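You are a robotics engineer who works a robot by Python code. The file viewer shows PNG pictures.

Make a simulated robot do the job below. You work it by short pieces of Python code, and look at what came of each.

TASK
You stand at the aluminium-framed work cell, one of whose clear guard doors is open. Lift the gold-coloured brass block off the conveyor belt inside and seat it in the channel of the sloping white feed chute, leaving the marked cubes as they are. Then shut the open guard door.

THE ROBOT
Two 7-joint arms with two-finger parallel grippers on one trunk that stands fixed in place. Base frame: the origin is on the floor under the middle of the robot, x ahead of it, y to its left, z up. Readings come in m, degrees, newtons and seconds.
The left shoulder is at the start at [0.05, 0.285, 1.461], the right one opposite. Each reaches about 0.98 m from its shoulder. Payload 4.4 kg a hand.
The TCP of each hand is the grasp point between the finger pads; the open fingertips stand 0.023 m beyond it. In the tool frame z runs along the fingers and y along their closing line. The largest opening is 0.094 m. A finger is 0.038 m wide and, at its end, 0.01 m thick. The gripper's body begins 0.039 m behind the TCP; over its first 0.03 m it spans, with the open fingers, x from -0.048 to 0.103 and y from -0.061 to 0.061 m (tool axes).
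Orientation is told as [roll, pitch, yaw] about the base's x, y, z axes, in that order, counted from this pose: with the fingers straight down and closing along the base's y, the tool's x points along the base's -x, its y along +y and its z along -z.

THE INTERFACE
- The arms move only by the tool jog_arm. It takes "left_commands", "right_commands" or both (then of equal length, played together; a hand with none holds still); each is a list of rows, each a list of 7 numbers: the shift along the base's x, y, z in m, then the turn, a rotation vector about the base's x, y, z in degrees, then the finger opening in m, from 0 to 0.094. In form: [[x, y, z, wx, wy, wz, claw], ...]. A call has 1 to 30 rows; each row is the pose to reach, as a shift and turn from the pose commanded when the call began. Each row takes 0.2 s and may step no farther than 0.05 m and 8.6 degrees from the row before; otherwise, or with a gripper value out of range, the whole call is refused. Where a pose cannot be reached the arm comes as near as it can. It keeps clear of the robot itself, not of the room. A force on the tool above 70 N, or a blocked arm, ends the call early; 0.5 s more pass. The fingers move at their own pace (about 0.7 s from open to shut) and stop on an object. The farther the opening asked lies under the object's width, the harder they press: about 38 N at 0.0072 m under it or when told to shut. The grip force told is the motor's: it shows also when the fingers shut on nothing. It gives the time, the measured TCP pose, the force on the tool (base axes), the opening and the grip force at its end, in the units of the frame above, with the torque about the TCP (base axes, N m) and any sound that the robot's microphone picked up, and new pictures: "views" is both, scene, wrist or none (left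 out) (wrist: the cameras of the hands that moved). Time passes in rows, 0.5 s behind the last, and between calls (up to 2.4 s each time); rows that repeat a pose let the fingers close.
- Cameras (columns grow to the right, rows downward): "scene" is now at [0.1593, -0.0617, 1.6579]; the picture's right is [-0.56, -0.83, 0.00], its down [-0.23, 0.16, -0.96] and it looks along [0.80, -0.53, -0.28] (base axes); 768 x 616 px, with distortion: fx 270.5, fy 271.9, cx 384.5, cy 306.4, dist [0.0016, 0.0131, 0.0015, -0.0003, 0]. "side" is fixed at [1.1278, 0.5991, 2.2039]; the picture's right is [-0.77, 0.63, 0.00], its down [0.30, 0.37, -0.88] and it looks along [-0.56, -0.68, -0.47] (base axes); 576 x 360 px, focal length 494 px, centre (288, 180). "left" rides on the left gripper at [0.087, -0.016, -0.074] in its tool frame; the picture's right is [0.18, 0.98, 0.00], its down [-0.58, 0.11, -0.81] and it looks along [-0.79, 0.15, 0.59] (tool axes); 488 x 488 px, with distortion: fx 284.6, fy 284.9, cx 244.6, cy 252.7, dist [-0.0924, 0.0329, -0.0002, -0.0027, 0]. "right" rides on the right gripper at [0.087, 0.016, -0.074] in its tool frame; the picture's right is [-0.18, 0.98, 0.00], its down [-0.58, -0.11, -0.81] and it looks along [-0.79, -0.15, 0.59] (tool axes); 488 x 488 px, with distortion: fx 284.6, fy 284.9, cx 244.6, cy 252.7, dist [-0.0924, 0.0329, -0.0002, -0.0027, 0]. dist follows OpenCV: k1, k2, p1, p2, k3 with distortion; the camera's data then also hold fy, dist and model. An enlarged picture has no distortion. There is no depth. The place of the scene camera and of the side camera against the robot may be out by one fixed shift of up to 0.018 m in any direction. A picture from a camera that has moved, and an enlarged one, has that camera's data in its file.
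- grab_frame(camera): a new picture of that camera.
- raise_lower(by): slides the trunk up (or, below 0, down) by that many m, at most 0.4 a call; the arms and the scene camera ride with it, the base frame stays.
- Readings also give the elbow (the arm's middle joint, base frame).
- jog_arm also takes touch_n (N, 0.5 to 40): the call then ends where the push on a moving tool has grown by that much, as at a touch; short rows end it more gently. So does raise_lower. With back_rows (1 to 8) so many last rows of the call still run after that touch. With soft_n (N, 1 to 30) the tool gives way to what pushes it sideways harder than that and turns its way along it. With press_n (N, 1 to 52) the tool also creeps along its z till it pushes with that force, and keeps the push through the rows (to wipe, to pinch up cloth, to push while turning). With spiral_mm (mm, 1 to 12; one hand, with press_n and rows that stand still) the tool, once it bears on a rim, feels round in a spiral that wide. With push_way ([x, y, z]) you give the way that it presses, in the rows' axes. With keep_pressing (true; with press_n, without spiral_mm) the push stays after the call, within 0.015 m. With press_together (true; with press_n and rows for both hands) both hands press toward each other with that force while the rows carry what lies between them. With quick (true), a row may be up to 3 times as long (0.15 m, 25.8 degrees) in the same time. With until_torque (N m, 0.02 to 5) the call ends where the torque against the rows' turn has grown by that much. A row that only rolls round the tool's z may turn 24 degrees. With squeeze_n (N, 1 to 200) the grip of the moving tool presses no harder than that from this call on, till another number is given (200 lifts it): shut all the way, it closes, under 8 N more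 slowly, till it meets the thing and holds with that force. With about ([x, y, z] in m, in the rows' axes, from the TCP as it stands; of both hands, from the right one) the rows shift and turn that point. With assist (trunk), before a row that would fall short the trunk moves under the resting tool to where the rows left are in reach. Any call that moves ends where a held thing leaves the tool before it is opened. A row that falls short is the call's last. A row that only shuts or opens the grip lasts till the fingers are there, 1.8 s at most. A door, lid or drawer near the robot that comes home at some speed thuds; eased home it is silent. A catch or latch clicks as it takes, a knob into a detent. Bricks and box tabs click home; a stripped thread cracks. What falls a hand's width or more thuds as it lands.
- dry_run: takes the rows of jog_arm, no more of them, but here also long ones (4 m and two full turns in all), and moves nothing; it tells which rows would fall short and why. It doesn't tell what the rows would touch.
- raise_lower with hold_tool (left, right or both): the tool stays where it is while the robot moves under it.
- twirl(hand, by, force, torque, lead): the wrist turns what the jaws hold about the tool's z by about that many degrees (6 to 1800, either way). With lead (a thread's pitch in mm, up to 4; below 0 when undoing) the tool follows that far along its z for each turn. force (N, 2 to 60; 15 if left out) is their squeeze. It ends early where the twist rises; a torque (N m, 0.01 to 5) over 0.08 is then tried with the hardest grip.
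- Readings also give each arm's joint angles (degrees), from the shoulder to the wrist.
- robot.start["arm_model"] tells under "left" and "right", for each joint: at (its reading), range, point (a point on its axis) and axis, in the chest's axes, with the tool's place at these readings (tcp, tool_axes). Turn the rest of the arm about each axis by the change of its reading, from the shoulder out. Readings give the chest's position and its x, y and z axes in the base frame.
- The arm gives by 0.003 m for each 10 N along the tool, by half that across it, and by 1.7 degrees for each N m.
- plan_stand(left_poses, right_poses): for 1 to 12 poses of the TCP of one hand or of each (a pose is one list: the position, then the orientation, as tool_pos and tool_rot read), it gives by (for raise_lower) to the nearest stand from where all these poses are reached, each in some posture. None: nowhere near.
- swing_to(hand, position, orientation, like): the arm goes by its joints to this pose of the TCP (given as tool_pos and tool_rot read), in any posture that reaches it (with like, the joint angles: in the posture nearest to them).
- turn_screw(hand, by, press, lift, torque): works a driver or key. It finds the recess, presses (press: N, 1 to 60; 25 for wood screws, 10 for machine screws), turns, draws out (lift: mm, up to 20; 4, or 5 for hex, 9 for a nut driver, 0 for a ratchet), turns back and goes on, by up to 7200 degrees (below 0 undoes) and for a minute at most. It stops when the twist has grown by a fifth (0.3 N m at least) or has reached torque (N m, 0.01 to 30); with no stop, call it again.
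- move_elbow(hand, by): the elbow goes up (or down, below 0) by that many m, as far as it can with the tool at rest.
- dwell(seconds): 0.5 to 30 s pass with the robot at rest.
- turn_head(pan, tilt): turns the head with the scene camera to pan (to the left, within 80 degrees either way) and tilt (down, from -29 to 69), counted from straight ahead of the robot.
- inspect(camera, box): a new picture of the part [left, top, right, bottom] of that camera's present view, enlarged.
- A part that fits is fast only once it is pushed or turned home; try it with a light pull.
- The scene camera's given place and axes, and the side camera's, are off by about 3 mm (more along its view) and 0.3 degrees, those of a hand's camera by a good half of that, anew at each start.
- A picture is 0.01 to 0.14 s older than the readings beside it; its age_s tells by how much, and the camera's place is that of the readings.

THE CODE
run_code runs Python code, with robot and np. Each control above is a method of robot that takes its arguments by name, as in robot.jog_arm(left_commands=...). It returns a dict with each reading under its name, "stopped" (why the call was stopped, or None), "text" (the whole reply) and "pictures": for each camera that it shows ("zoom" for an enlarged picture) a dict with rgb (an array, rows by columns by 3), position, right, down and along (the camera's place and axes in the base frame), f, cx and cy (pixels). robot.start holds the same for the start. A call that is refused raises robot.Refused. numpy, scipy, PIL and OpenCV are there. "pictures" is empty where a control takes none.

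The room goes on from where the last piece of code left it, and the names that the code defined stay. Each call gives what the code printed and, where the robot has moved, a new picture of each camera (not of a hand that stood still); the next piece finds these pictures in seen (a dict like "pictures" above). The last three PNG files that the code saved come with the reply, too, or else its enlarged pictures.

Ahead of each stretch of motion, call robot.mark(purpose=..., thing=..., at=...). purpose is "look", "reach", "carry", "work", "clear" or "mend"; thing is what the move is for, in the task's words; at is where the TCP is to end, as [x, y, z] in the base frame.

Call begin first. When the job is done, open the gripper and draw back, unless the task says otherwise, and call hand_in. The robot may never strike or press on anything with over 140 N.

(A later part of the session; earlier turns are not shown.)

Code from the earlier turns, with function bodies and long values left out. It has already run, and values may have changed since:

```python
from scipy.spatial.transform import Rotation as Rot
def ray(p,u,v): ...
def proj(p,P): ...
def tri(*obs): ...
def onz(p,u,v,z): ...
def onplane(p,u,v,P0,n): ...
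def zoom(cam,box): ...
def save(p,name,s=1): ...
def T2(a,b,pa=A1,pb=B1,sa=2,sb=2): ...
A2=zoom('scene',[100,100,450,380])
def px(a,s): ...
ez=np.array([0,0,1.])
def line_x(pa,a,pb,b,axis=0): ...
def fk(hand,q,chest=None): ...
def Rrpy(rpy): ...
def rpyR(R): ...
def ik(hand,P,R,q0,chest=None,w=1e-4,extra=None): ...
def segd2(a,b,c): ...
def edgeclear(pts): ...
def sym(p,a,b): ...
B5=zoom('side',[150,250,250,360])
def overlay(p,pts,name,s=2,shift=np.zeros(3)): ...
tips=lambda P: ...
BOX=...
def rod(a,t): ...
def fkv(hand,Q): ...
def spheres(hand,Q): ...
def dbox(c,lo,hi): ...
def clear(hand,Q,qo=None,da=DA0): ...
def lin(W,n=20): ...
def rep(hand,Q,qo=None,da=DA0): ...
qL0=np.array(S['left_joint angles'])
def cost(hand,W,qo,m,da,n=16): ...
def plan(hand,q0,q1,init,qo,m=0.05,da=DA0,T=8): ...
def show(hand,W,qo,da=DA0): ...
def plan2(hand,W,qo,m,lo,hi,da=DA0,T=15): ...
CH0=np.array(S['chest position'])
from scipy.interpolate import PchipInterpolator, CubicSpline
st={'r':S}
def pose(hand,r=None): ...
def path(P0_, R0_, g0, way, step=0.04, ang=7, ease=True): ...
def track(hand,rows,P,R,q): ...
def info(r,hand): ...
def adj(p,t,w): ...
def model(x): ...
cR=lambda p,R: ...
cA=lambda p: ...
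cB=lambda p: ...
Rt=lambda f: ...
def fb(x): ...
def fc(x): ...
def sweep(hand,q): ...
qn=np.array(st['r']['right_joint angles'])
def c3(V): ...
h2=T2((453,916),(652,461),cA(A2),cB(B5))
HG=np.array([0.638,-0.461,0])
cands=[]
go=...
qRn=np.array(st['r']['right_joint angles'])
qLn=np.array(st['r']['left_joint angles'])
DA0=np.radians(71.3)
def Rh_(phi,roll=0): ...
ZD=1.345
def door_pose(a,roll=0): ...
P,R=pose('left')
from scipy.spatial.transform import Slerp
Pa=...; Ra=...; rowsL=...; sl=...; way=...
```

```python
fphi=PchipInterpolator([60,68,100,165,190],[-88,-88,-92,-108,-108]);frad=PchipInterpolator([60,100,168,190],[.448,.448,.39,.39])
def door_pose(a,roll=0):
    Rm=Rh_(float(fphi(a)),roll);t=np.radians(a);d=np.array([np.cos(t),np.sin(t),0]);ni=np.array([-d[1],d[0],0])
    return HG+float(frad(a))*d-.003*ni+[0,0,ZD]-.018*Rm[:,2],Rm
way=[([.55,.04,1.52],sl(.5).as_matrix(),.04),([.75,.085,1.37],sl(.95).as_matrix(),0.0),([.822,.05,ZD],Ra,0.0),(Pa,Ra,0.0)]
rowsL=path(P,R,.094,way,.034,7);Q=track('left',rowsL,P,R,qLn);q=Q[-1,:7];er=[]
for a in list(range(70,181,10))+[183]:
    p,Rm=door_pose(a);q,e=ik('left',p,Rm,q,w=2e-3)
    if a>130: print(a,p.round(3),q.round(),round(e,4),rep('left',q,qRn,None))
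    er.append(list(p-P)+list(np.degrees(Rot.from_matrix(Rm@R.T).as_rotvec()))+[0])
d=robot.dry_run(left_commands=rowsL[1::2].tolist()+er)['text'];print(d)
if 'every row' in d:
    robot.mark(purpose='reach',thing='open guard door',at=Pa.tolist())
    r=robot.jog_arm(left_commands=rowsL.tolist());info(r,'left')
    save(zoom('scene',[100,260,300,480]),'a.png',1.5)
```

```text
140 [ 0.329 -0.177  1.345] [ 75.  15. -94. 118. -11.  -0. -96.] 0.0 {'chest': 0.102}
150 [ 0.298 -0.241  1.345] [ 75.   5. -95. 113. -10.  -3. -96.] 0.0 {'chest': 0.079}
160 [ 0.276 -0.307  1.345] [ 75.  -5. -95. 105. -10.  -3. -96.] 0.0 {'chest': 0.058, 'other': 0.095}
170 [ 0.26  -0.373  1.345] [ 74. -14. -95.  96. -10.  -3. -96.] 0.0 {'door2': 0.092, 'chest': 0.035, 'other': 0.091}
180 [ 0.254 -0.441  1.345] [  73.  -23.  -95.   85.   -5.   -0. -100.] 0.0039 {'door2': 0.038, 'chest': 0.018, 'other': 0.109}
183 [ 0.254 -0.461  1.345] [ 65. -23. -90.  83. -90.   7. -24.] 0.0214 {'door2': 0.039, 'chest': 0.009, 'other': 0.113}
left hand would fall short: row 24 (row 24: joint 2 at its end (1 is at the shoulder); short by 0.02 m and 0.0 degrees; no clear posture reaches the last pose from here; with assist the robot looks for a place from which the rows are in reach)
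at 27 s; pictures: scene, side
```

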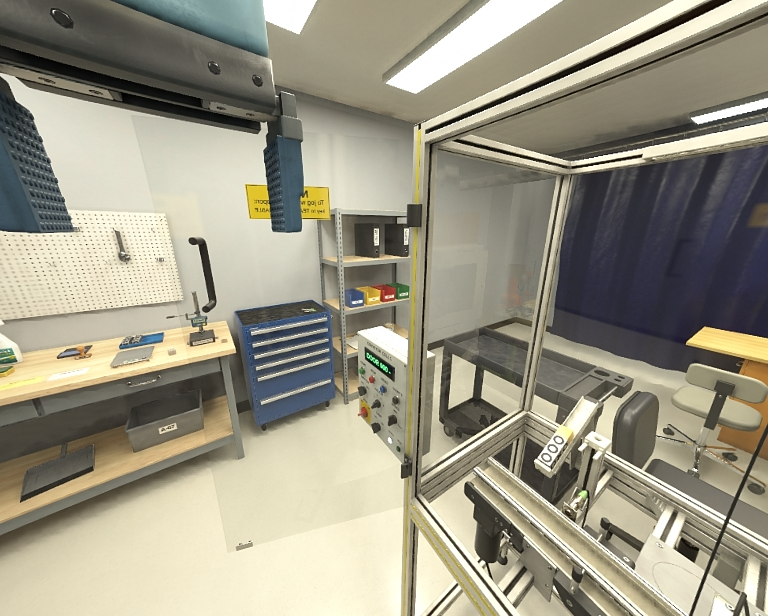

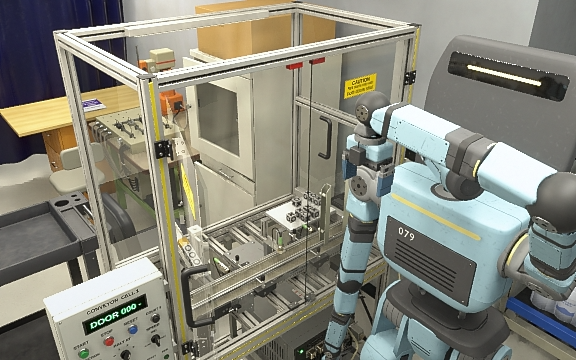

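```python
bars=[line_x(cA(A2),px(a,2),cB(B5),px(b,2),2)[0] for a,b in[((448,680),(485,250)),((475,830),(504,400))]];print(bars)
BAR=np.mean(bars,0);print('dia',52/2/B5['f']*((np.r_[BAR[:2],1.57]-cB(B5)['position'])@B5['along']))
A0=70.3;OFF=.008
def dfr(a): t=np.radians(a);return np.array([np.cos(t),np.sin(t),0]),np.array([np.sin(t),-np.cos(t),0])
def so(Pw,a): d,o=dfr(a);return (Pw-HG)@d,(Pw-HG)@o+OFF
def wpt(s,o_,a,z): d,o=dfr(a);return HG+s*d+(o_-OFF)*o+[0,0,z]
SB,OB=so(BAR,A0);print('bar',SB,OB,'base',so(h2[0],A0),'edge',so(np.array([.7928,0,0]),A0))
ZD=1.56;GAP=.046;SE=.487
def hook(a,phi,s,extra=0):
    b=np.radians(phi-(a-180));zz=np.linspace(.023,-.039,63);lat=GAP/2+np.interp(-zz,[-.023,-.018,-.003,-.002,.025,.039],[.008,.0105,.0105,.013,.013,.014])
    ss=s-zz*np.cos(b)-lat*np.sin(b);oo=zz*np.sin(b)-lat*np.cos(b);o_=-oo[ss<SE].min()+extra
    Pw=wpt(s,o_,a,ZD);Rm=Rh_(phi);return Pw,Rm
P,R=pose('left');seq=[(70.3,-85,.489,.014),(70.3,-86,.488,0),(74,-88,.482,0),(79,-92,.472,0),(85,-98,.458,0),(92,-104,.444,0)]
Pa,Ra=hook(*seq[0]);sl=Slerp([0,1],Rot.from_matrix([R,Ra]))
way=[([.56,.04,1.62],sl(.52).as_matrix(),.07),([.76,.09,1.57],sl(.95).as_matrix(),GAP),(Pa-.06*Ra[:,2],Ra,GAP),(Pa,Ra,GAP)]
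rowsL=path(P,R,.094,way,.032,7);Q=track('left',rowsL,P,R,qLn);print(len(rowsL),Q[-5:].round(),rep('left',Q[:-3,:7],qRn,DA0));q=Q[-1,:7];er=[]
rel=lambda p,Rm,g,P,R:list(p-P)+list(np.degrees(Rot.from_matrix(Rm@R.T).as_rotvec()))+[g]
for sq in seq:
    p,Rm=hook(*sq);q,e=ik('left',p,Rm,q,w=2e-3);print(sq,p.round(3),q.round(),'bar',(Rm.T@(wpt(SB,OB,sq[0],ZD)-p))[1:],'edge',(Rm.T@(wpt(SE,0,sq[0],ZD)-p))[1:]);er.append(rel(p,Rm,GAP,P,R))
for a in list(range(100,181,10))+[182,183]:
    Rm=Rh_(np.interp(a,[92,180],[-104,-110]));p=wpt(SB,OB,a,ZD);q,e=ik('left',p,Rm,q,w=2e-3);print(a,p.round(3),q.round(),round(e,4),rep('left',q,qRn,None));er.append(rel(p,Rm,.016,P,R))
print(len(rowsL[1::2])+len(er),robot.dry_run(left_commands=rowsL[1::2].tolist()+er)['text'])
```

```text
[array([ 0.8179, -0.0592,  1.5999]), array([ 0.8177, -0.0591,  1.5301])]
dia 0.014864453112616416
bar 0.43894405232716427 0.04181005190757554 base (np.float64(0.4391614906962726), np.float64(0.00045144257536910114)) edge (np.float64(0.4862002671622426), np.float64(-0.0016612737961374194))
23 [[ 96.  22. -85.  53.  -8.  56. -80.   0.]
 [ 96.  17. -85.  44.  -7.  58. -80.   0.]
 [ 96.  11. -85.  37.  -7.  59. -80.   0.]
 [ 96.   7. -85.  33.  -7.  59. -81.   0.]
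 [ 96.   5. -85.  32.  -7.  59. -81.   0.]] {'door': 0.02, 'head': 0.049, 'chest': 0.092}
(70.3, -85, 0.489, 0.014) [ 0.845 -0.016  1.56 ] [ 96.   5. -85.  32.  -7.  59. -81.] bar [0.0307 0.041 ] edge [ 0.0486 -0.0201]
(70.3, -86, 0.488, 0) [ 0.831 -0.012  1.56 ] [ 96.   8. -85.  38.  -7.  57. -80.] bar [0.0168 0.0462] edge [ 0.0357 -0.0146]
(74, -88, 0.482, 0) [ 0.801 -0.006  1.56 ] [ 95.  14. -85.  49.  -7.  53. -79.] bar [0.0108 0.0418] edge [ 0.0357 -0.0169]
(79, -92, 0.472, 0) [ 0.758 -0.004  1.56 ] [ 95.  19. -84.  59.  -6.  52. -79.] bar [0.0021 0.0331] edge [ 0.0359 -0.0209]
(85, -98, 0.458, 0) [ 0.706 -0.007  1.56 ] [ 95.  22. -84.  69.  -6.  52. -78.] bar [-0.0067  0.0187] edge [ 0.0375 -0.0271]
(92, -104, 0.444, 0) [ 0.652 -0.016  1.56 ] [ 95.  25. -83.  77.  -5.  52. -78.] bar [-0.0059  0.0036] edge [ 0.0476 -0.0311]
100 [ 0.595 -0.023  1.56 ] [ 95.  29. -83.  89.  -5.  44. -77.] 0.0 {}
110 [ 0.52  -0.037  1.56 ] [ 96.  31. -84. 102.  -5.  35. -76.] 0.0 {}
120 [ 0.448 -0.064  1.56 ] [ 97.  31. -84. 112.  -5.  25. -74.] 0.0 {}
130 [ 0.382 -0.103  1.56 ] [100.  26. -85. 118.  -5.  14. -73.] 0.0 {}
140 [ 0.323 -0.153  1.56 ] [102.  18. -85. 121.  -4.   4. -72.] 0.0 {'head': 0.102, 'chest': 0.097}
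150 [ 0.275 -0.212  1.56 ] [104.   7. -86. 119.  -3.  -4. -72.] 0.0 {'head': 0.08, 'chest': 0.05}
160 [ 0.237 -0.279  1.56 ] [105.  -3. -85. 113.  -3.  -9. -71.] 0.0 {'head': 0.086, 'chest': 0.04}
170 [ 0.212 -0.351  1.56 ] [106. -14. -85. 104.  -3.  -9. -71.] 0.0 {'door2': 0.103, 'handle2': 0.057, 'head': 0.094, 'chest': 0.036}
180 [ 0.199 -0.427  1.56 ] [115. -23. -89.  92. -50. -10. -17.] 0.0064 {'door2': 0.034, 'handle2': 0.005, 'head': 0.085, 'chest': 0.008}
182 [ 0.198 -0.443  1.56 ] [116. -23. -90.  91. -56. -10. -10.] 0.0209 {'door2': 0.032, 'handle2': 0.009, 'head': 0.082, 'chest': 0.007}
183 [ 0.198 -0.45   1.56 ] [116. -23. -90.  91. -57. -10.  -8.] 0.0282 {'door2': 0.031, 'handle2': 0.011, 'head': 0.082, 'chest': 0.007}
28 left hand would fall short: row 26, 27, 28 (row 26: joint 2 at its end (1 is at the shoulder); short by 0.006 m and 0.0 degrees; no clear posture reaches the last pose from here; with assist the robot looks for a place from which the rows are in reach)
at 27 s; pictures: scene, side
```

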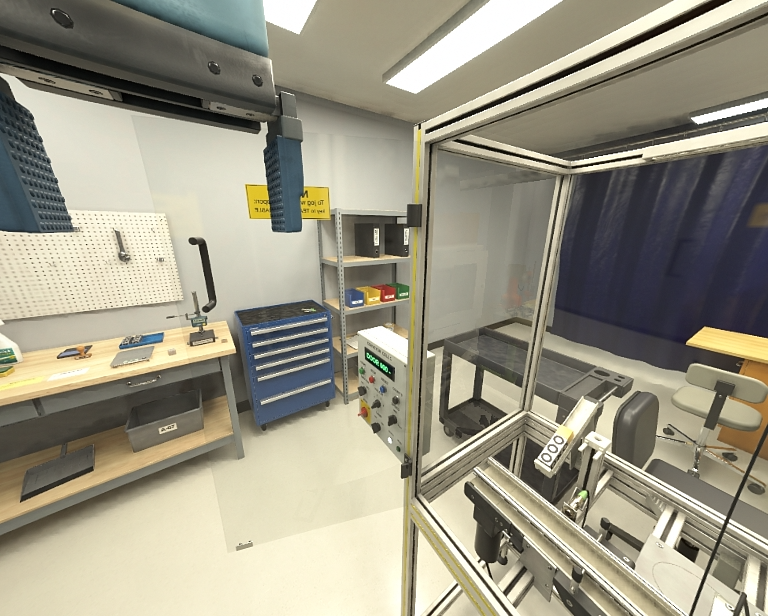

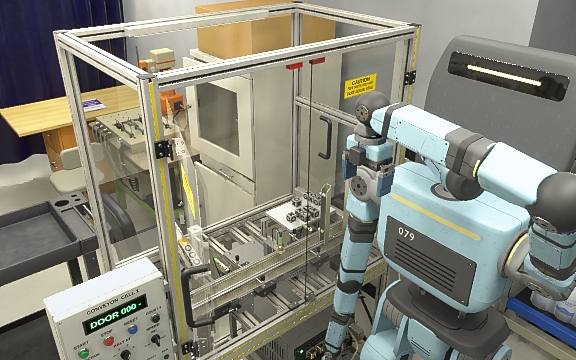

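```python
def Rp_(phi,pitch): return Rh_(phi)@Rot.from_rotvec([0,-np.radians(pitch),0]).as_matrix()
print(Rp_(-90,10)[:,2])
ZD=1.588
seq=[(70.3,-84,.489,.013,0,1.575),(70.3,-85,.488,0,0,1.577),(74,-88,.482,0,2,1.58),(79,-92,.473,0,5,1.584),(85,-98,.462,0,8,1.587),(92,-103,.451,0.003,10,1.589)]
def hk(sq): p,Rm=hook(*sq[:4]);p[2]=sq[5];return p,Rp_(sq[1],sq[4])
Pa,Ra=hk(seq[0]);sl=Slerp([0,1],Rot.from_matrix([R,Ra]))
way=[([.56,.04,1.625],sl(.52).as_matrix(),.07),([.76,.095,1.585],sl(.95).as_matrix(),GAP),(Pa-.06*Ra[:,2],Ra,GAP),(Pa,Ra,GAP)]
rowsL=path(P,R,.094,way,.032,7);Q=track('left',rowsL,P,R,qLn);print(len(rowsL),Q[-2:].round(),rep('left',Q[:-3,:7],qRn,DA0));q=Q[-1,:7];er=[]
for sq in seq:
    p,Rm=hk(sq);q,e=ik('left',p,Rm,q,w=2e-3);print(sq,p.round(3),q.round(),'bar',(Rm.T@(wpt(SB,OB,sq[0],p[2])-p))[1:],'edge',(Rm.T@(wpt(SE,0,sq[0],p[2])-p))[1:]);er.append(rel(p,Rm,GAP,P,R))
for a in list(range(100,181,10))+[181,182,183]:
    Rm=Rp_(np.interp(a,[92,180],[-103,-106]),10);p=wpt(SB,OB,a,1.587)-.011*Rm[:,2];q,e=ik('left',p,Rm,q,w=2e-3);print(a,p.round(3),q.round(),round(e,4),rep('left',q,qRn,None));er.append(rel(p,Rm,.016,P,R))
print(len(rowsL[1::2])+len(er),robot.dry_run(left_commands=rowsL[1::2].tolist()+er)['text'])
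```

```text
[ 0.     -0.9848 -0.1736]
24 [[ 97.   8. -85.  34.  -7.  58. -79.   0.]
 [ 97.   6. -85.  33.  -7.  57. -79.   0.]] {'door': 0.017, 'head': 0.049, 'chest': 0.091}
(70.3, -84, 0.489, 0.013, 0, 1.575) [ 0.844 -0.015  1.575] [ 97.   6. -85.  33.  -7.  57. -79.] bar [0.0308 0.0407] edge [ 0.0477 -0.0207]
(70.3, -85, 0.488, 0, 0, 1.577) [ 0.832 -0.012  1.577] [ 97.   8. -85.  38.  -7.  56. -79.] bar [0.0179 0.0458] edge [ 0.0358 -0.0154]
(74, -88, 0.482, 0, 2, 1.58) [ 0.801 -0.006  1.58 ] [ 98.  13. -86.  47.  -8.  55. -77.] bar [0.0108 0.0417] edge [ 0.0357 -0.0169]
(79, -92, 0.473, 0, 5, 1.584) [ 0.758 -0.003  1.584] [100.  18. -87.  57.  -9.  54. -74.] bar [0.0021 0.034 ] edge [ 0.0359 -0.0198]
(85, -98, 0.462, 0, 8, 1.587) [ 0.706 -0.003  1.587] [102.  22. -88.  67.  -9.  55. -72.] bar [-0.007   0.0225] edge [ 0.0373 -0.0229]
(92, -103, 0.451, 0.003, 10, 1.589) [ 0.654 -0.009  1.589] [103.  25. -89.  75. -10.  55. -71.] bar [-0.0049  0.011 ] edge [ 0.048 -0.024]
100 [ 0.598 -0.012  1.589] [104.  29. -89.  87. -10.  48. -69.] 0.0 {}
110 [ 0.522 -0.026  1.589] [107.  32. -90. 100. -10.  38. -66.] 0.0 {}
120 [ 0.45  -0.053  1.589] [110.  32. -90. 110. -10.  28. -62.] 0.0 {}
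130 [ 0.384 -0.093  1.589] [114.  28. -91. 117.  -9.  18. -59.] 0.0 {}
140 [ 0.326 -0.142  1.589] [118.  20. -91. 120.  -7.   8. -57.] 0.0 {'head': 0.084, 'chest': 0.105}
150 [ 0.278 -0.202  1.589] [121.  10. -91. 118.  -5.  -0. -55.] 0.0 {'head': 0.064, 'chest': 0.06}
160 [ 0.24  -0.269  1.589] [124.  -1. -90. 113.  -4.  -5. -54.] 0.0 {'head': 0.054, 'chest': 0.049}
170 [ 0.215 -0.341  1.589] [126. -11. -89. 103.  -3.  -6. -53.] 0.0 {'door2': 0.11, 'handle2': 0.064, 'head': 0.05, 'chest': 0.023}
180 [ 0.202 -0.417  1.589] [127. -21. -89.  91.  -2.  -4. -53.] 0.0 {'red': 0.119, 'door2': 0.035, 'handle2': 0.005, 'head': 0.052, 'chest': -0.002}
181 [ 0.202 -0.424  1.589] [127. -22. -89.  90.  -2.  -3. -53.] 0.0 {'red': 0.114, 'door2': 0.027, 'handle2': 0.005, 'head': 0.052, 'chest': -0.004}
182 [ 0.201 -0.432  1.589] [127. -23. -89.  88.  -8.  -3. -47.] 0.0023 {'beam': 0.118, 'red': 0.11, 'door2': 0.022, 'handle2': 0.005, 'head': 0.051, 'chest': -0.006}
183 [ 0.201 -0.44   1.589] [128. -23. -89.  88. -22.  -3. -33.] 0.0095 {'beam': 0.116, 'red': 0.108, 'door2': 0.021, 'handle2': 0.006, 'head': 0.05, 'chest': -0.006}
30 left hand would fall short: row 29, 30 (row 29: the arm would meet the robot's body; short by 0.01 m and 0.0 degrees; no clear posture reaches the last pose from here; with assist the robot looks for a place from which the rows are in reach)
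at 27 s; pictures: scene, side
```

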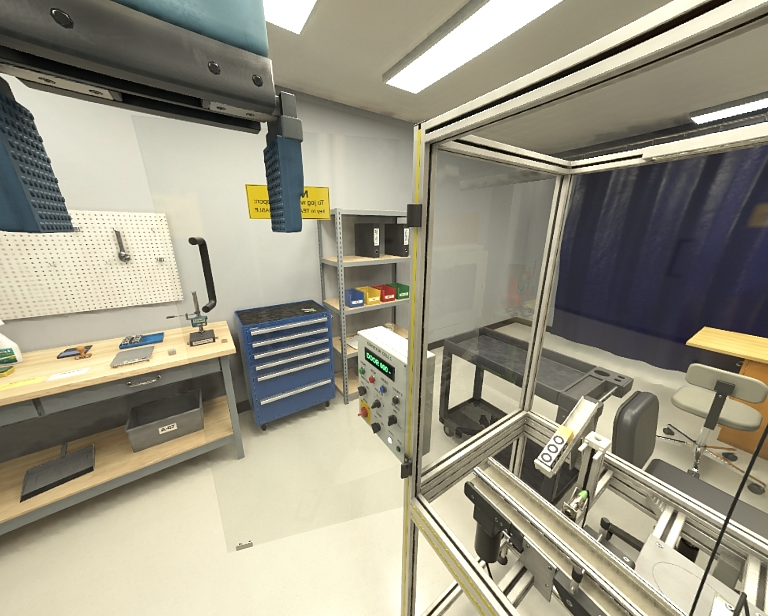

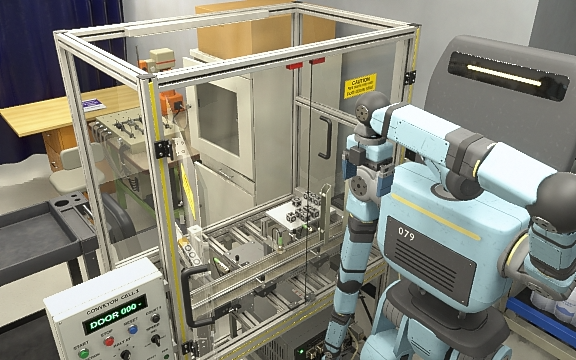

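```python
seq=[(70.3,-83,.489,.013,0,1.555),(70.3,-84,.488,0,0,1.558),(74,-87,.482,0,2,1.563),(79,-92,.473,0,5,1.568),(85,-98,.461,0,8,1.573),(92,-103,.449,0.003,10,1.578)]
CH=CH0-[0,0,.07];Pa,Ra=hk(seq[0]);P_=P-[0,0,.07]
def approach(P,R):
    sl=Slerp([0,1],Rot.from_matrix([R,Ra]))
    return path(P,R,.094,[([.56,.04,1.58],sl(.52).as_matrix(),.07),([.76,.095,1.558],sl(.95).as_matrix(),GAP),(Pa-.06*Ra[:,2],Ra,GAP),(Pa,Ra,GAP)],.032,7)
rowsL=approach(P_,R);Q=track('left',rowsL,P_,R,qLn);print(Q[-1].round(),rep('left',Q[:-3,:7],qRn,DA0));q=Q[-1,:7]
for a in list(range(90,181,10))+[183]:
    Rm=Rp_(np.interp(a,[92,180],[-103,-105]),10);p=wpt(SB,OB,a,1.577)-.009*Rm[:,2];q,e=ik('left',p,Rm,q,w=2e-3)
    if a>=170: print(a,p.round(3),q.round(),round(e,4))
if Q[-1,7]<1 and Q[-1,3]>18:
    robot.mark(purpose='reach',thing='open guard door',at=Pa.tolist())
    r=robot.raise_lower(by=-0.07);st['r']=r;print(r['text'])
    CH=np.array(r['chest position']);P,R=pose('left');rowsL=approach(P,R)
    er=[rel(*hk(sq),GAP,P,R) for sq in seq]
    for a in list(range(100,181,10))+[182,183]:
        Rm=Rp_(np.interp(a,[92,180],[-103,-105]),10);er.append(rel(wpt(SB,OB,a,1.577)-.009*Rm[:,2],Rm,.016,P,R))
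    print(robot.dry_run(left_commands=rowsL[1::2].tolist()+er)['text'])
    d=robot.dry_run(left_commands=rowsL.tolist())['text'];print(d)
    if 'every row' in d and not r['stopped']:
        r=robot.jog_arm(left_commands=rowsL.tolist());info(r,'left')
        L2=zoom('left',[60,0,400,340]);save(L2,'a.png',2.5)
```

```text
[101.   4. -85.  29.  -7.  59. -76.   0.] {'door': 0.017, 'head': 0.032, 'chest': 0.076}
170 [ 0.214 -0.343  1.579] [133. -10. -88. 100.  -2.  -2. -47.] 0.0
180 [ 0.201 -0.419  1.579] [134. -20. -87.  87.  -1.   1. -47.] 0.0
183 [ 0.2   -0.442  1.579] [134. -23. -87.  83.   2.   2. -50.] 0.0009
clock: 28.2
left_tool_pos: [0.35, -0.0486, 1.6616]
left_tool_rot: [-0.1, 0.0, -0.1]
left_contact_force: [0.0, -0.1, 0.9]
left_wrist_torque: [0.03, 0.01, 0.0]
left_finger_gap: 0.094
left_grasp_force: 0.0
left_joint angles: [139.7, 11.1, -88.1, 94.6, -40.2, 96.1, -92.8]
left_elbow: [0.3175, 0.3457, 1.765]
right_tool_pos: [0.042, -0.3841, 0.4738]
right_tool_rot: [3.9, 6.6, 4.9]
right_contact_force: [-0.9, 0.0, 0.5]
right_wrist_torque: [-0.01, 0.02, 0.01]
right_finger_gap: 0.0459
right_grasp_force: 0.1
right_joint angles: [2.5, 4.7, 120.2, 6.8, 125.6, 15.0, 108.4]
right_elbow: [0.0601, -0.3358, 1.0308]
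right hand out of reach, approached as far as the arm can: row 1 (row 1: the arm would meet the robot's body; short by 0.057 m and 0.0 degrees)
trunk travel left (down, up): [-0.528, 0.036]
chest position: [0.0001, 0.0, 1.448]
chest axes: [[1.0, 0.0, 0.0004], [0.0, 1.0, 0.0], [-0.0004, 0.0, 1.0]]
head pan, tilt: [-33.8, 16.3]
left hand would fall short: row 28, 29 (row 28: the arm would meet the robot's body; short by 0.014 m and 0.0 degrees; no clear posture reaches the last pose from here; with assist the robot looks for a place from which the rows are in reach)
every row is in reach
stopped: None
clock: 33.4
left_tool_pos: [0.8441, -0.0155, 1.5559]
left_tool_rot: [137.0, 89.9, -126.1]
left_contact_force: [-0.3, 1.3, -0.3]
left_wrist_torque: [0.0, 0.03, -0.04]
left_finger_gap: 0.0453
left_grasp_force: 0.0
left_joint angles: [96.0, 6.7, -83.3, 34.7, -8.9, 55.3, -78.9]
left_elbow: [0.4683, 0.3178, 1.4927]
left joints allow a turn about the tool's z of: [100.0, -260.0]
trunk travel left (down, up): [-0.528, 0.036]
chest position: [0.0006, 0.0002, 1.448]
chest axes: [[1.0, -0.0001, 0.0], [0.0001, 1.0, -0.0002], [0.0, 0.0002, 1.0]]
head pan, tilt: [-33.8, 16.3]
at 33 s; pictures: scene, right, left, side, a.png
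```

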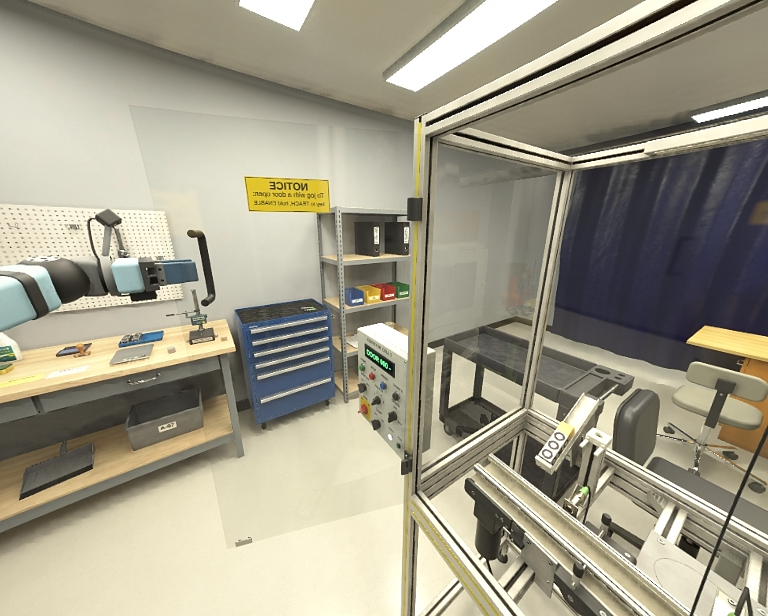

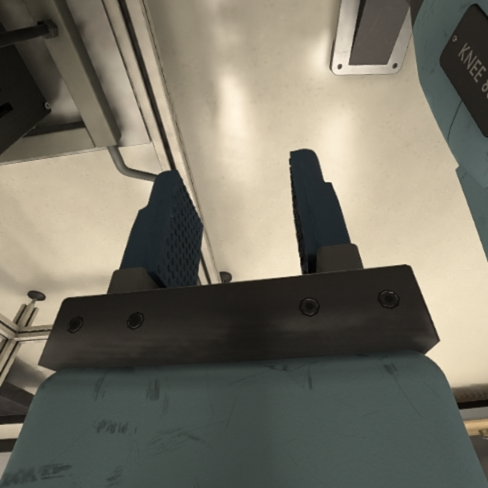

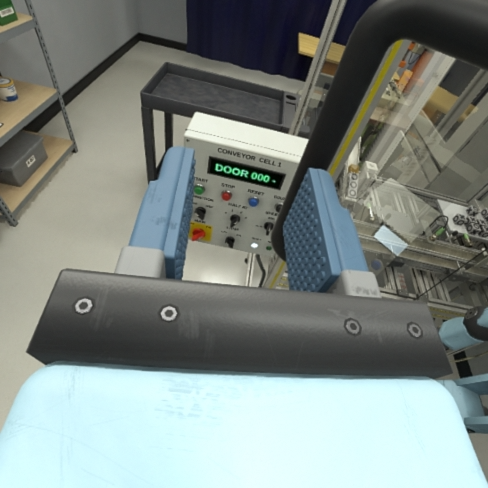

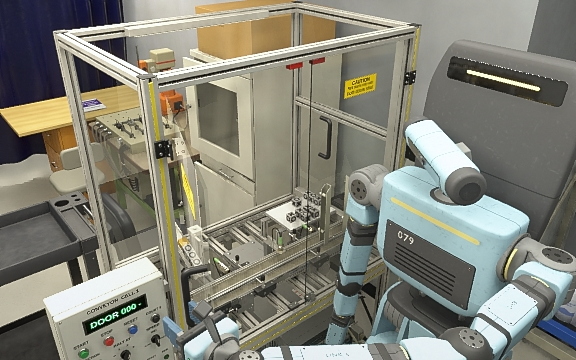

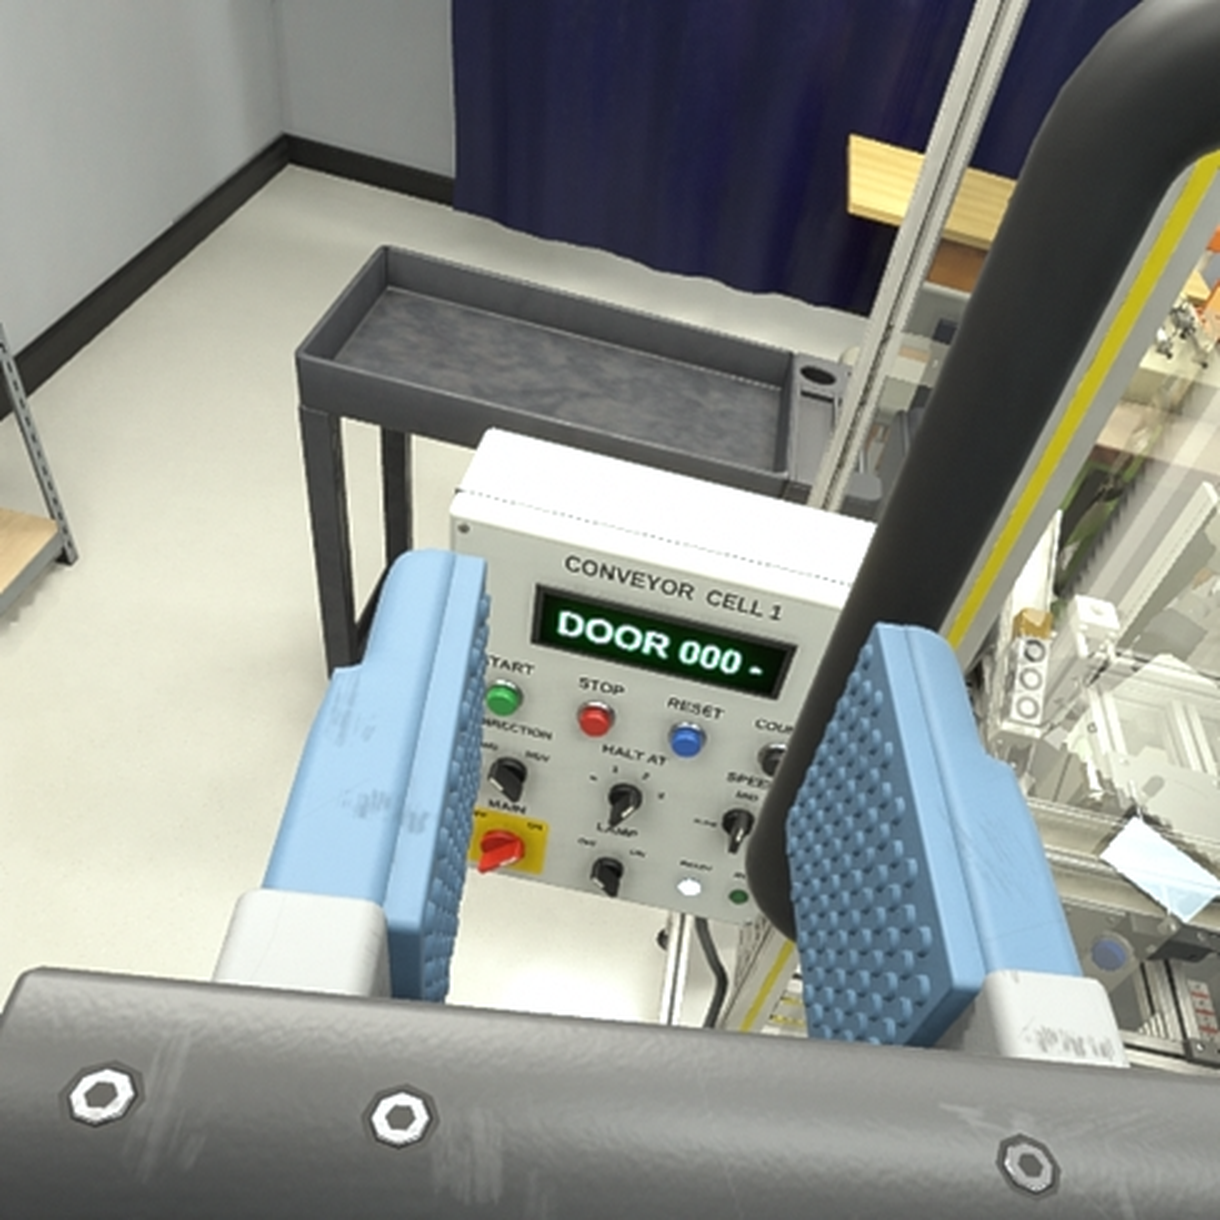

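```python
Pl,Rl=pose('left')
A11=zoom('scene',[135,220,235,315]);overlay(cA(A11),[Pl+Rl@[sx*.0185,sy*.0227,.023] for sx in(-1,1) for sy in(-1,1.45)]+[wpt(SB,OB,A0,z) for z in(1.53,1.6)]+[wpt(SE,0,A0,z) for z in(1.5,1.62)],'a.png',1.5)
L3=zoom('left',[200,0,488,300]);overlay(L3,[Pl+Rl@[sx*.0185,.0227,.023] for sx in(-1,1)]+[wpt(SB,OB,A0,z) for z in(1.51,1.56,1.6,1.62)]+[wpt(SB,0,A0,1.63)]+[wpt(SE,0,A0,z) for z in(1.5,1.55,1.58,1.6)],'b.png',2.5)
print('tips pred',proj(L2,[Pl+Rl@[.0185,sy*.0227,.023] for sy in(-1,1)])*2.5,'seen (488,560),(877,623)')
print(line_x(L2,px((1022,350),2.5),cA(A2),px((448,680),2),2),line_x(L2,px((905,580),2.5),cA(A2),px((448,680),2),2),BAR)
```

```text
tips pred [[483.4341 577.7524]
 [854.1603 637.395 ]] seen (488,560),(877,623)
(array([ 0.8152, -0.0592,  1.6032]), array([ 0.8152, -0.0592,  1.6001])) (array([ 0.8164, -0.0592,  1.5728]), array([ 0.8164, -0.0592,  1.6   ])) [ 0.8178 -0.0591  1.565 ]
at 33 s; pictures: a.png, b.png
```

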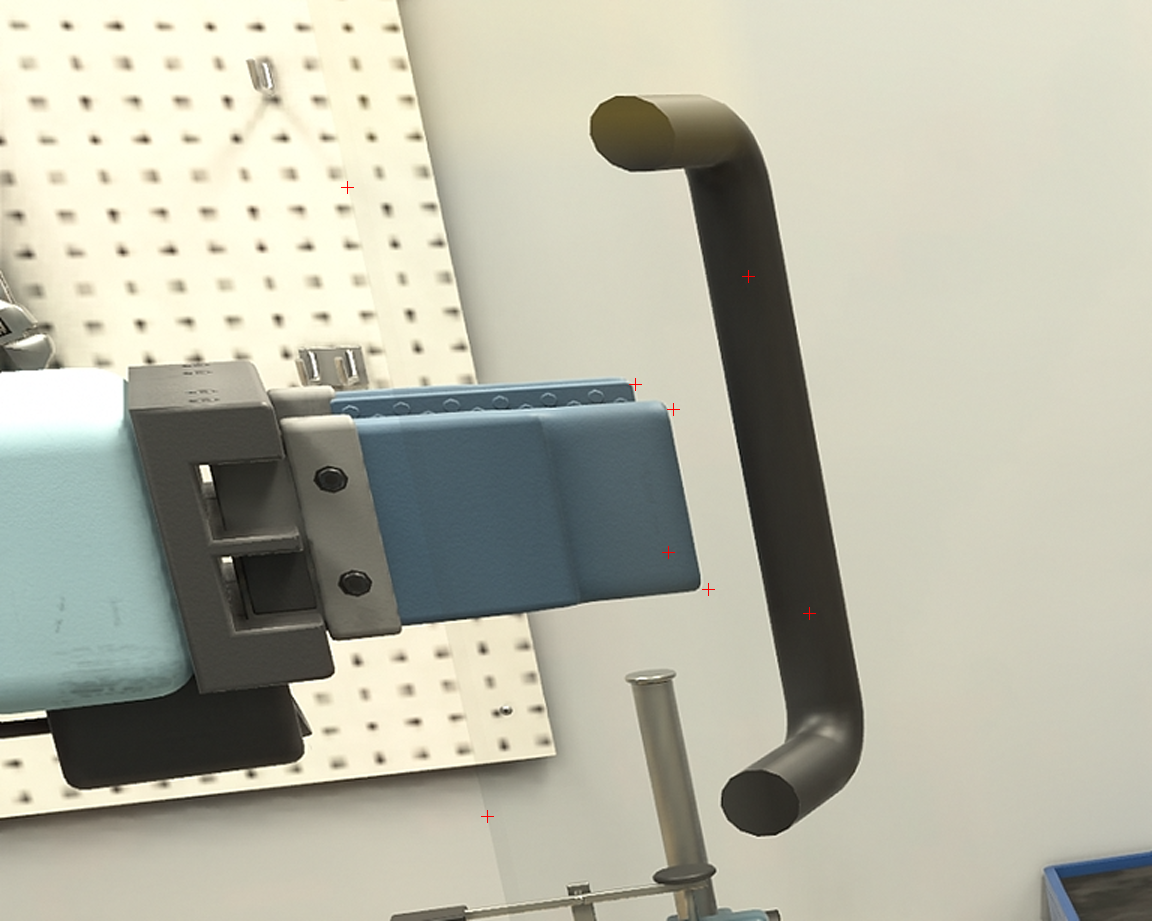

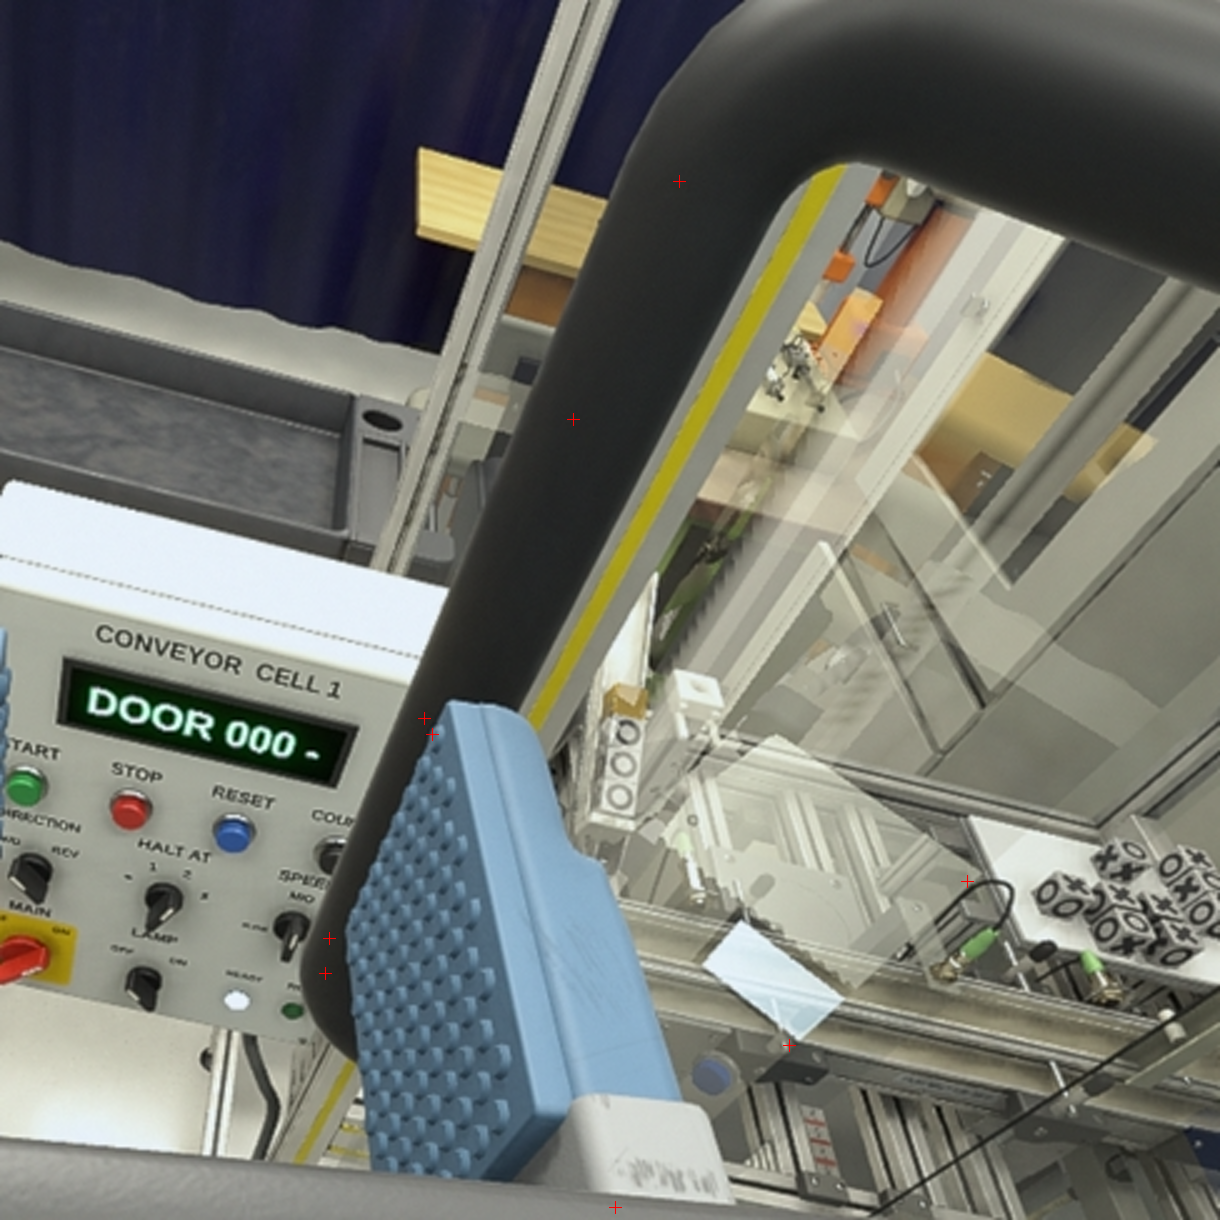

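```python
seq2=[(70.3,-84,.488,0,0,1.558),(74,-87,.482,0,2,1.566),(79,-92,.473,0,5,1.577),(85,-98,.461,0,8,1.587),(92,-103,.450,0.001,10,1.595)]
rows=path(Pa,Ra,GAP,[(*hk(sq),GAP) for sq in seq2],.012,3);print(len(rows))
er=[]
for a in list(range(100,181,10))+[181,182]:
    Rm=Rp_(np.interp(a,[92,180],[-103,-107]),10);er.append(rel(wpt(SB,OB,a,1.593)-.01*Rm[:,2],Rm,.016,Pa,Ra))
print(robot.dry_run(left_commands=rows.tolist()+er)['text'])
robot.mark(purpose='work',thing='open guard door',at=hk(seq2[-1])[0].tolist())
r=robot.jog_arm(left_commands=rows.tolist());info(r,'left')
Pl,Rl=pose('left')
A12=zoom('scene',[110,200,230,315]);overlay(cA(A12),[Pl+Rl@[sx*.0185,sy*.0227,.023] for sx in(-1,1) for sy in(-1,1.45)]+[wpt(SB,OB,92,z) for z in(1.53,1.56)]+[wpt(SE,0,92,z) for z in(1.5,1.62)],'a.png',1.5)
L4=zoom('left',[100,40,400,340]);overlay(L4,[Pl+Rl@[.0185,sy*.0227,.023] for sy in(-1,1)]+[wpt(SB,OB,92,z) for z in(1.51,1.56,1.6,1.62)],'b.png',2.5)
```

```text
18
left hand would fall short: row 28, 29 (row 28: the arm would meet the robot's body; short by 0.006 m and 0.0 degrees; no clear posture reaches the last pose from here; with assist the robot looks for a place from which the rows are in reach)
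stopped: None
clock: 37.5
left_tool_pos: [0.6524, -0.0109, 1.5971]
left_tool_rot: [0.0, 80.1, 77.1]
left_contact_force: [0.5, -0.9, 0.5]
left_wrist_torque: [0.02, -0.04, 0.0]
left_finger_gap: 0.0453
left_grasp_force: 0.1
left_joint angles: [104.0, 24.3, -87.8, 74.6, -10.0, 55.2, -69.1]
left_elbow: [0.4287, 0.4397, 1.5444]
left joints allow a turn about the tool's z of: [130.0, -270.0]
trunk travel left (down, up): [-0.528, 0.036]
chest position: [0.0005, 0.0002, 1.448]
chest axes: [[1.0, 0.0, 0.0001], [0.0, 1.0, -0.0001], [-0.0001, 0.0001, 1.0]]
head pan, tilt: [-33.8, 16.3]
at 37 s; pictures: scene, left, side, a.png, b.png
```

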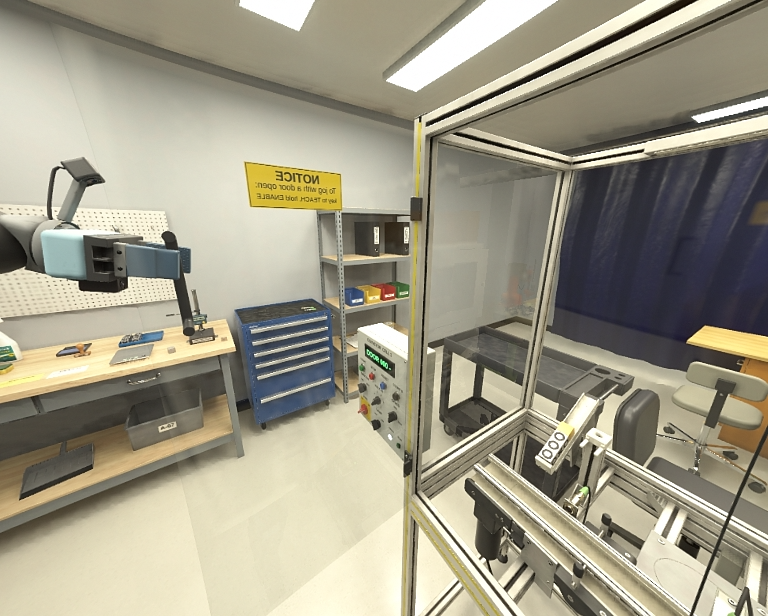

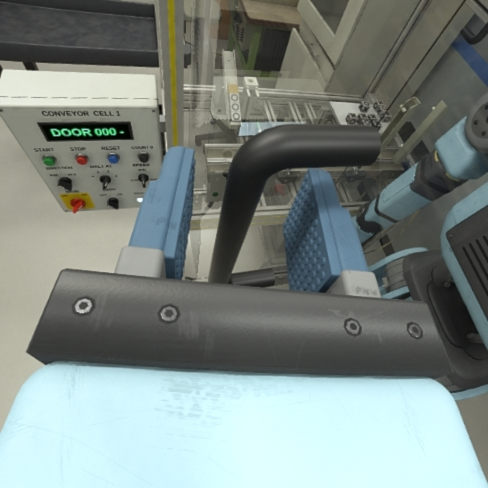

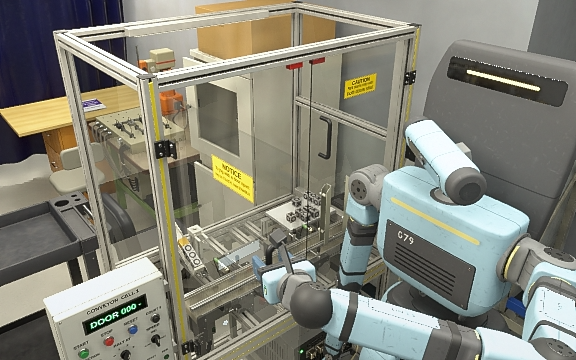

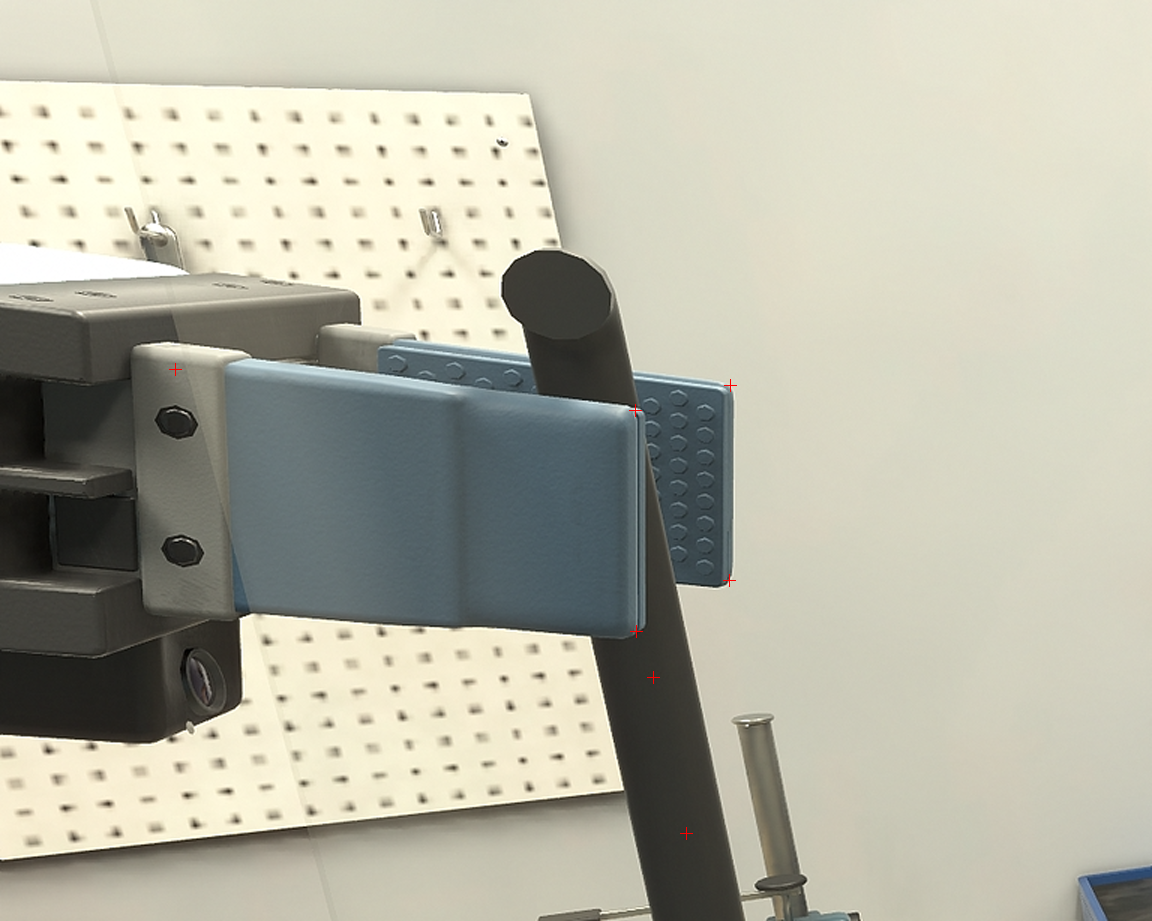

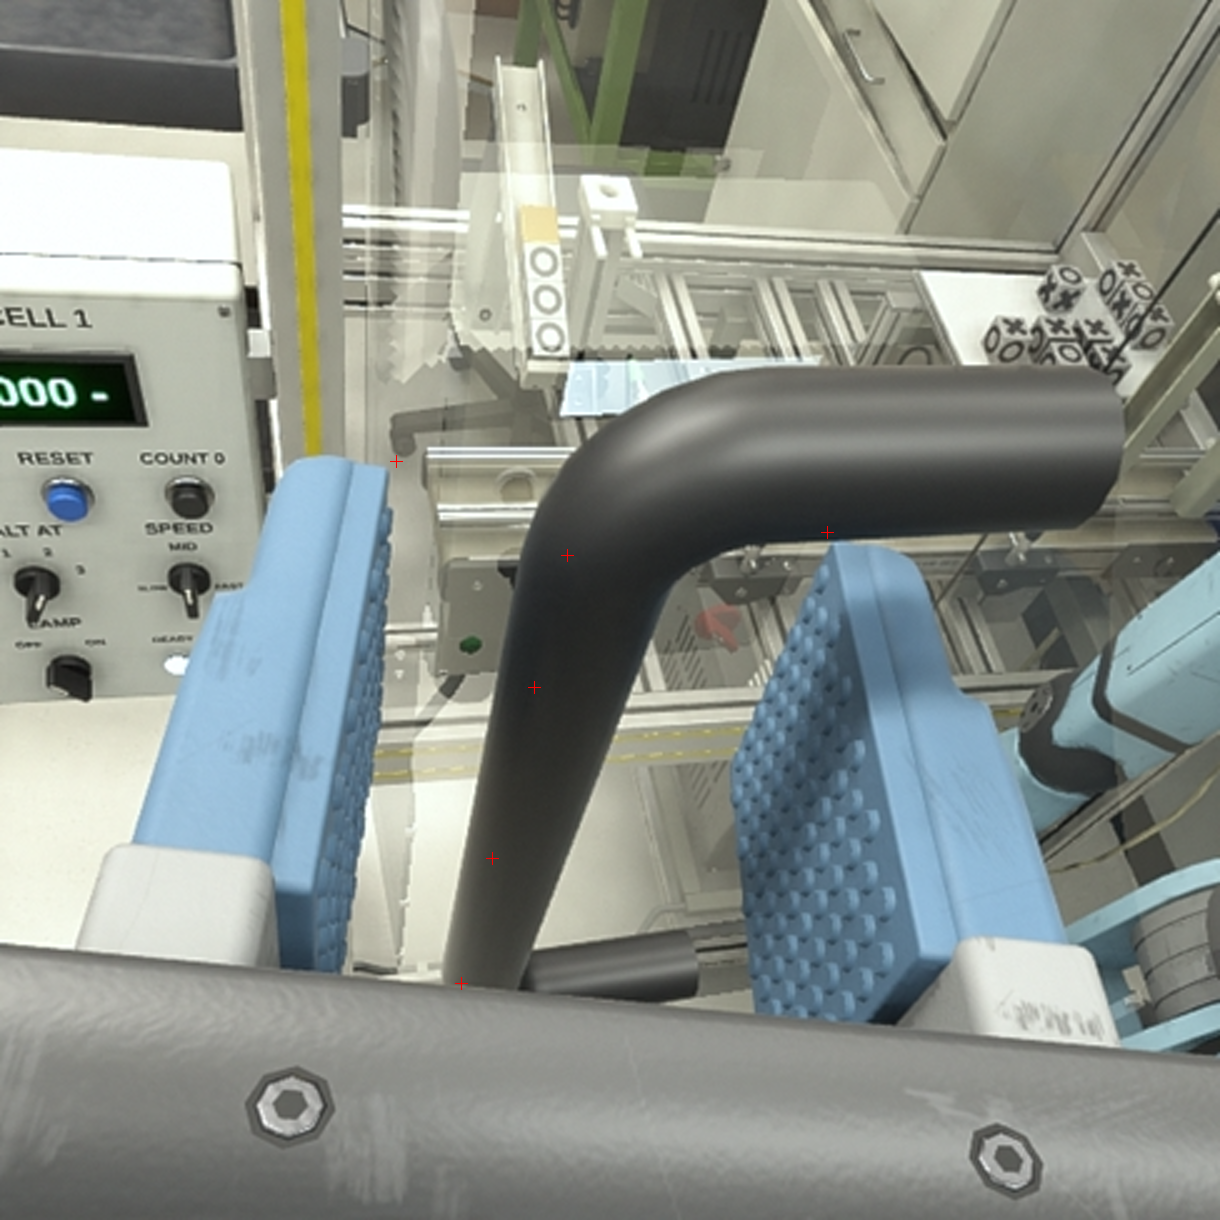

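```python
Pc,Rc=hk(seq2[-1])
bar=line_x(L4,px((570,690),2.5),cA(A12),px((646,677),1.5),2)[0];print('bar now',bar,np.linalg.norm((bar-HG)[:2]),np.hypot(SB,OB-OFF),Rl.T@(np.r_[bar[:2],1.595]-Pl))
for phi,pit,z in((-104,10,1.596),(-110,10,1.596),(-114,10,1.596),(-119,10,1.596),(-107,18,1.596),(-112,18,1.596),(-112,2,1.596)):
    er=[];aa=list(range(100,180,10))+[179,180,180.5,181,181.5,182,182.5]
    for a in aa:
        Rm=Rp_(np.interp(a,[92,170],[-103,phi]),np.interp(a,[92,170],[10,pit]));er.append(rel(wpt(SB,OB,a,z)-.01*Rm[:,2],Rm,.016,Pc,Rc))
    print(phi,pit,robot.dry_run(left_commands=er)['text'][:150])
print(list(enumerate(aa,1)))
```

```text
bar now [ 0.6528 -0.0204  1.6003] 0.4408989290713199 0.4402442511644931 [-0.0005 -0.0025  0.0093]
-104 10 left hand would fall short: row 12, 13, 14, 15 (row 12: the arm would meet the robot's body; short by 0.006 m and 0.0 degrees; no clear posture reache
-110 10 left hand would fall short: row 10, 11, 12, 13, 14, 15 (row 10: the arm would meet the robot's body; short by 0.007 m and 0.0 degrees; no clear postur
-114 10 left hand would fall short: row 10, 11, 12, 13, 14, 15 (row 10: the arm would meet the robot's body; short by 0.005 m and 0.0 degrees; no clear postur
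-119 10 left hand would fall short: row 10, 11, 12, 13, 14, 15 (row 10: the arm would meet the robot's body; short by 0.004 m and 0.0 degrees; no clear postur
-107 18 left hand would fall short: row 10, 11, 12, 13, 14, 15 (row 10: the arm would meet the robot's body; short by 0.006 m and 0.0 degrees; no clear postur
-112 18 left hand would fall short: row 10, 11, 12, 13, 14, 15 (row 10: the arm would meet the robot's body; short by 0.007 m and 0.0 degrees; no clear postur
-112 2 left hand would fall short: row 13, 14, 15 (row 13: the arm would meet the robot's body; short by 0.005 m and 0.0 degrees; no clear posture reaches th
[(1, 100), (2, 110), (3, 120), (4, 130), (5, 140), (6, 150), (7, 160), (8, 170), (9, 179), (10, 180), (11, 180.5), (12, 181), (13, 181.5), (14, 182), (15, 182.5)]
at 37 s; pictures: scene, side
```

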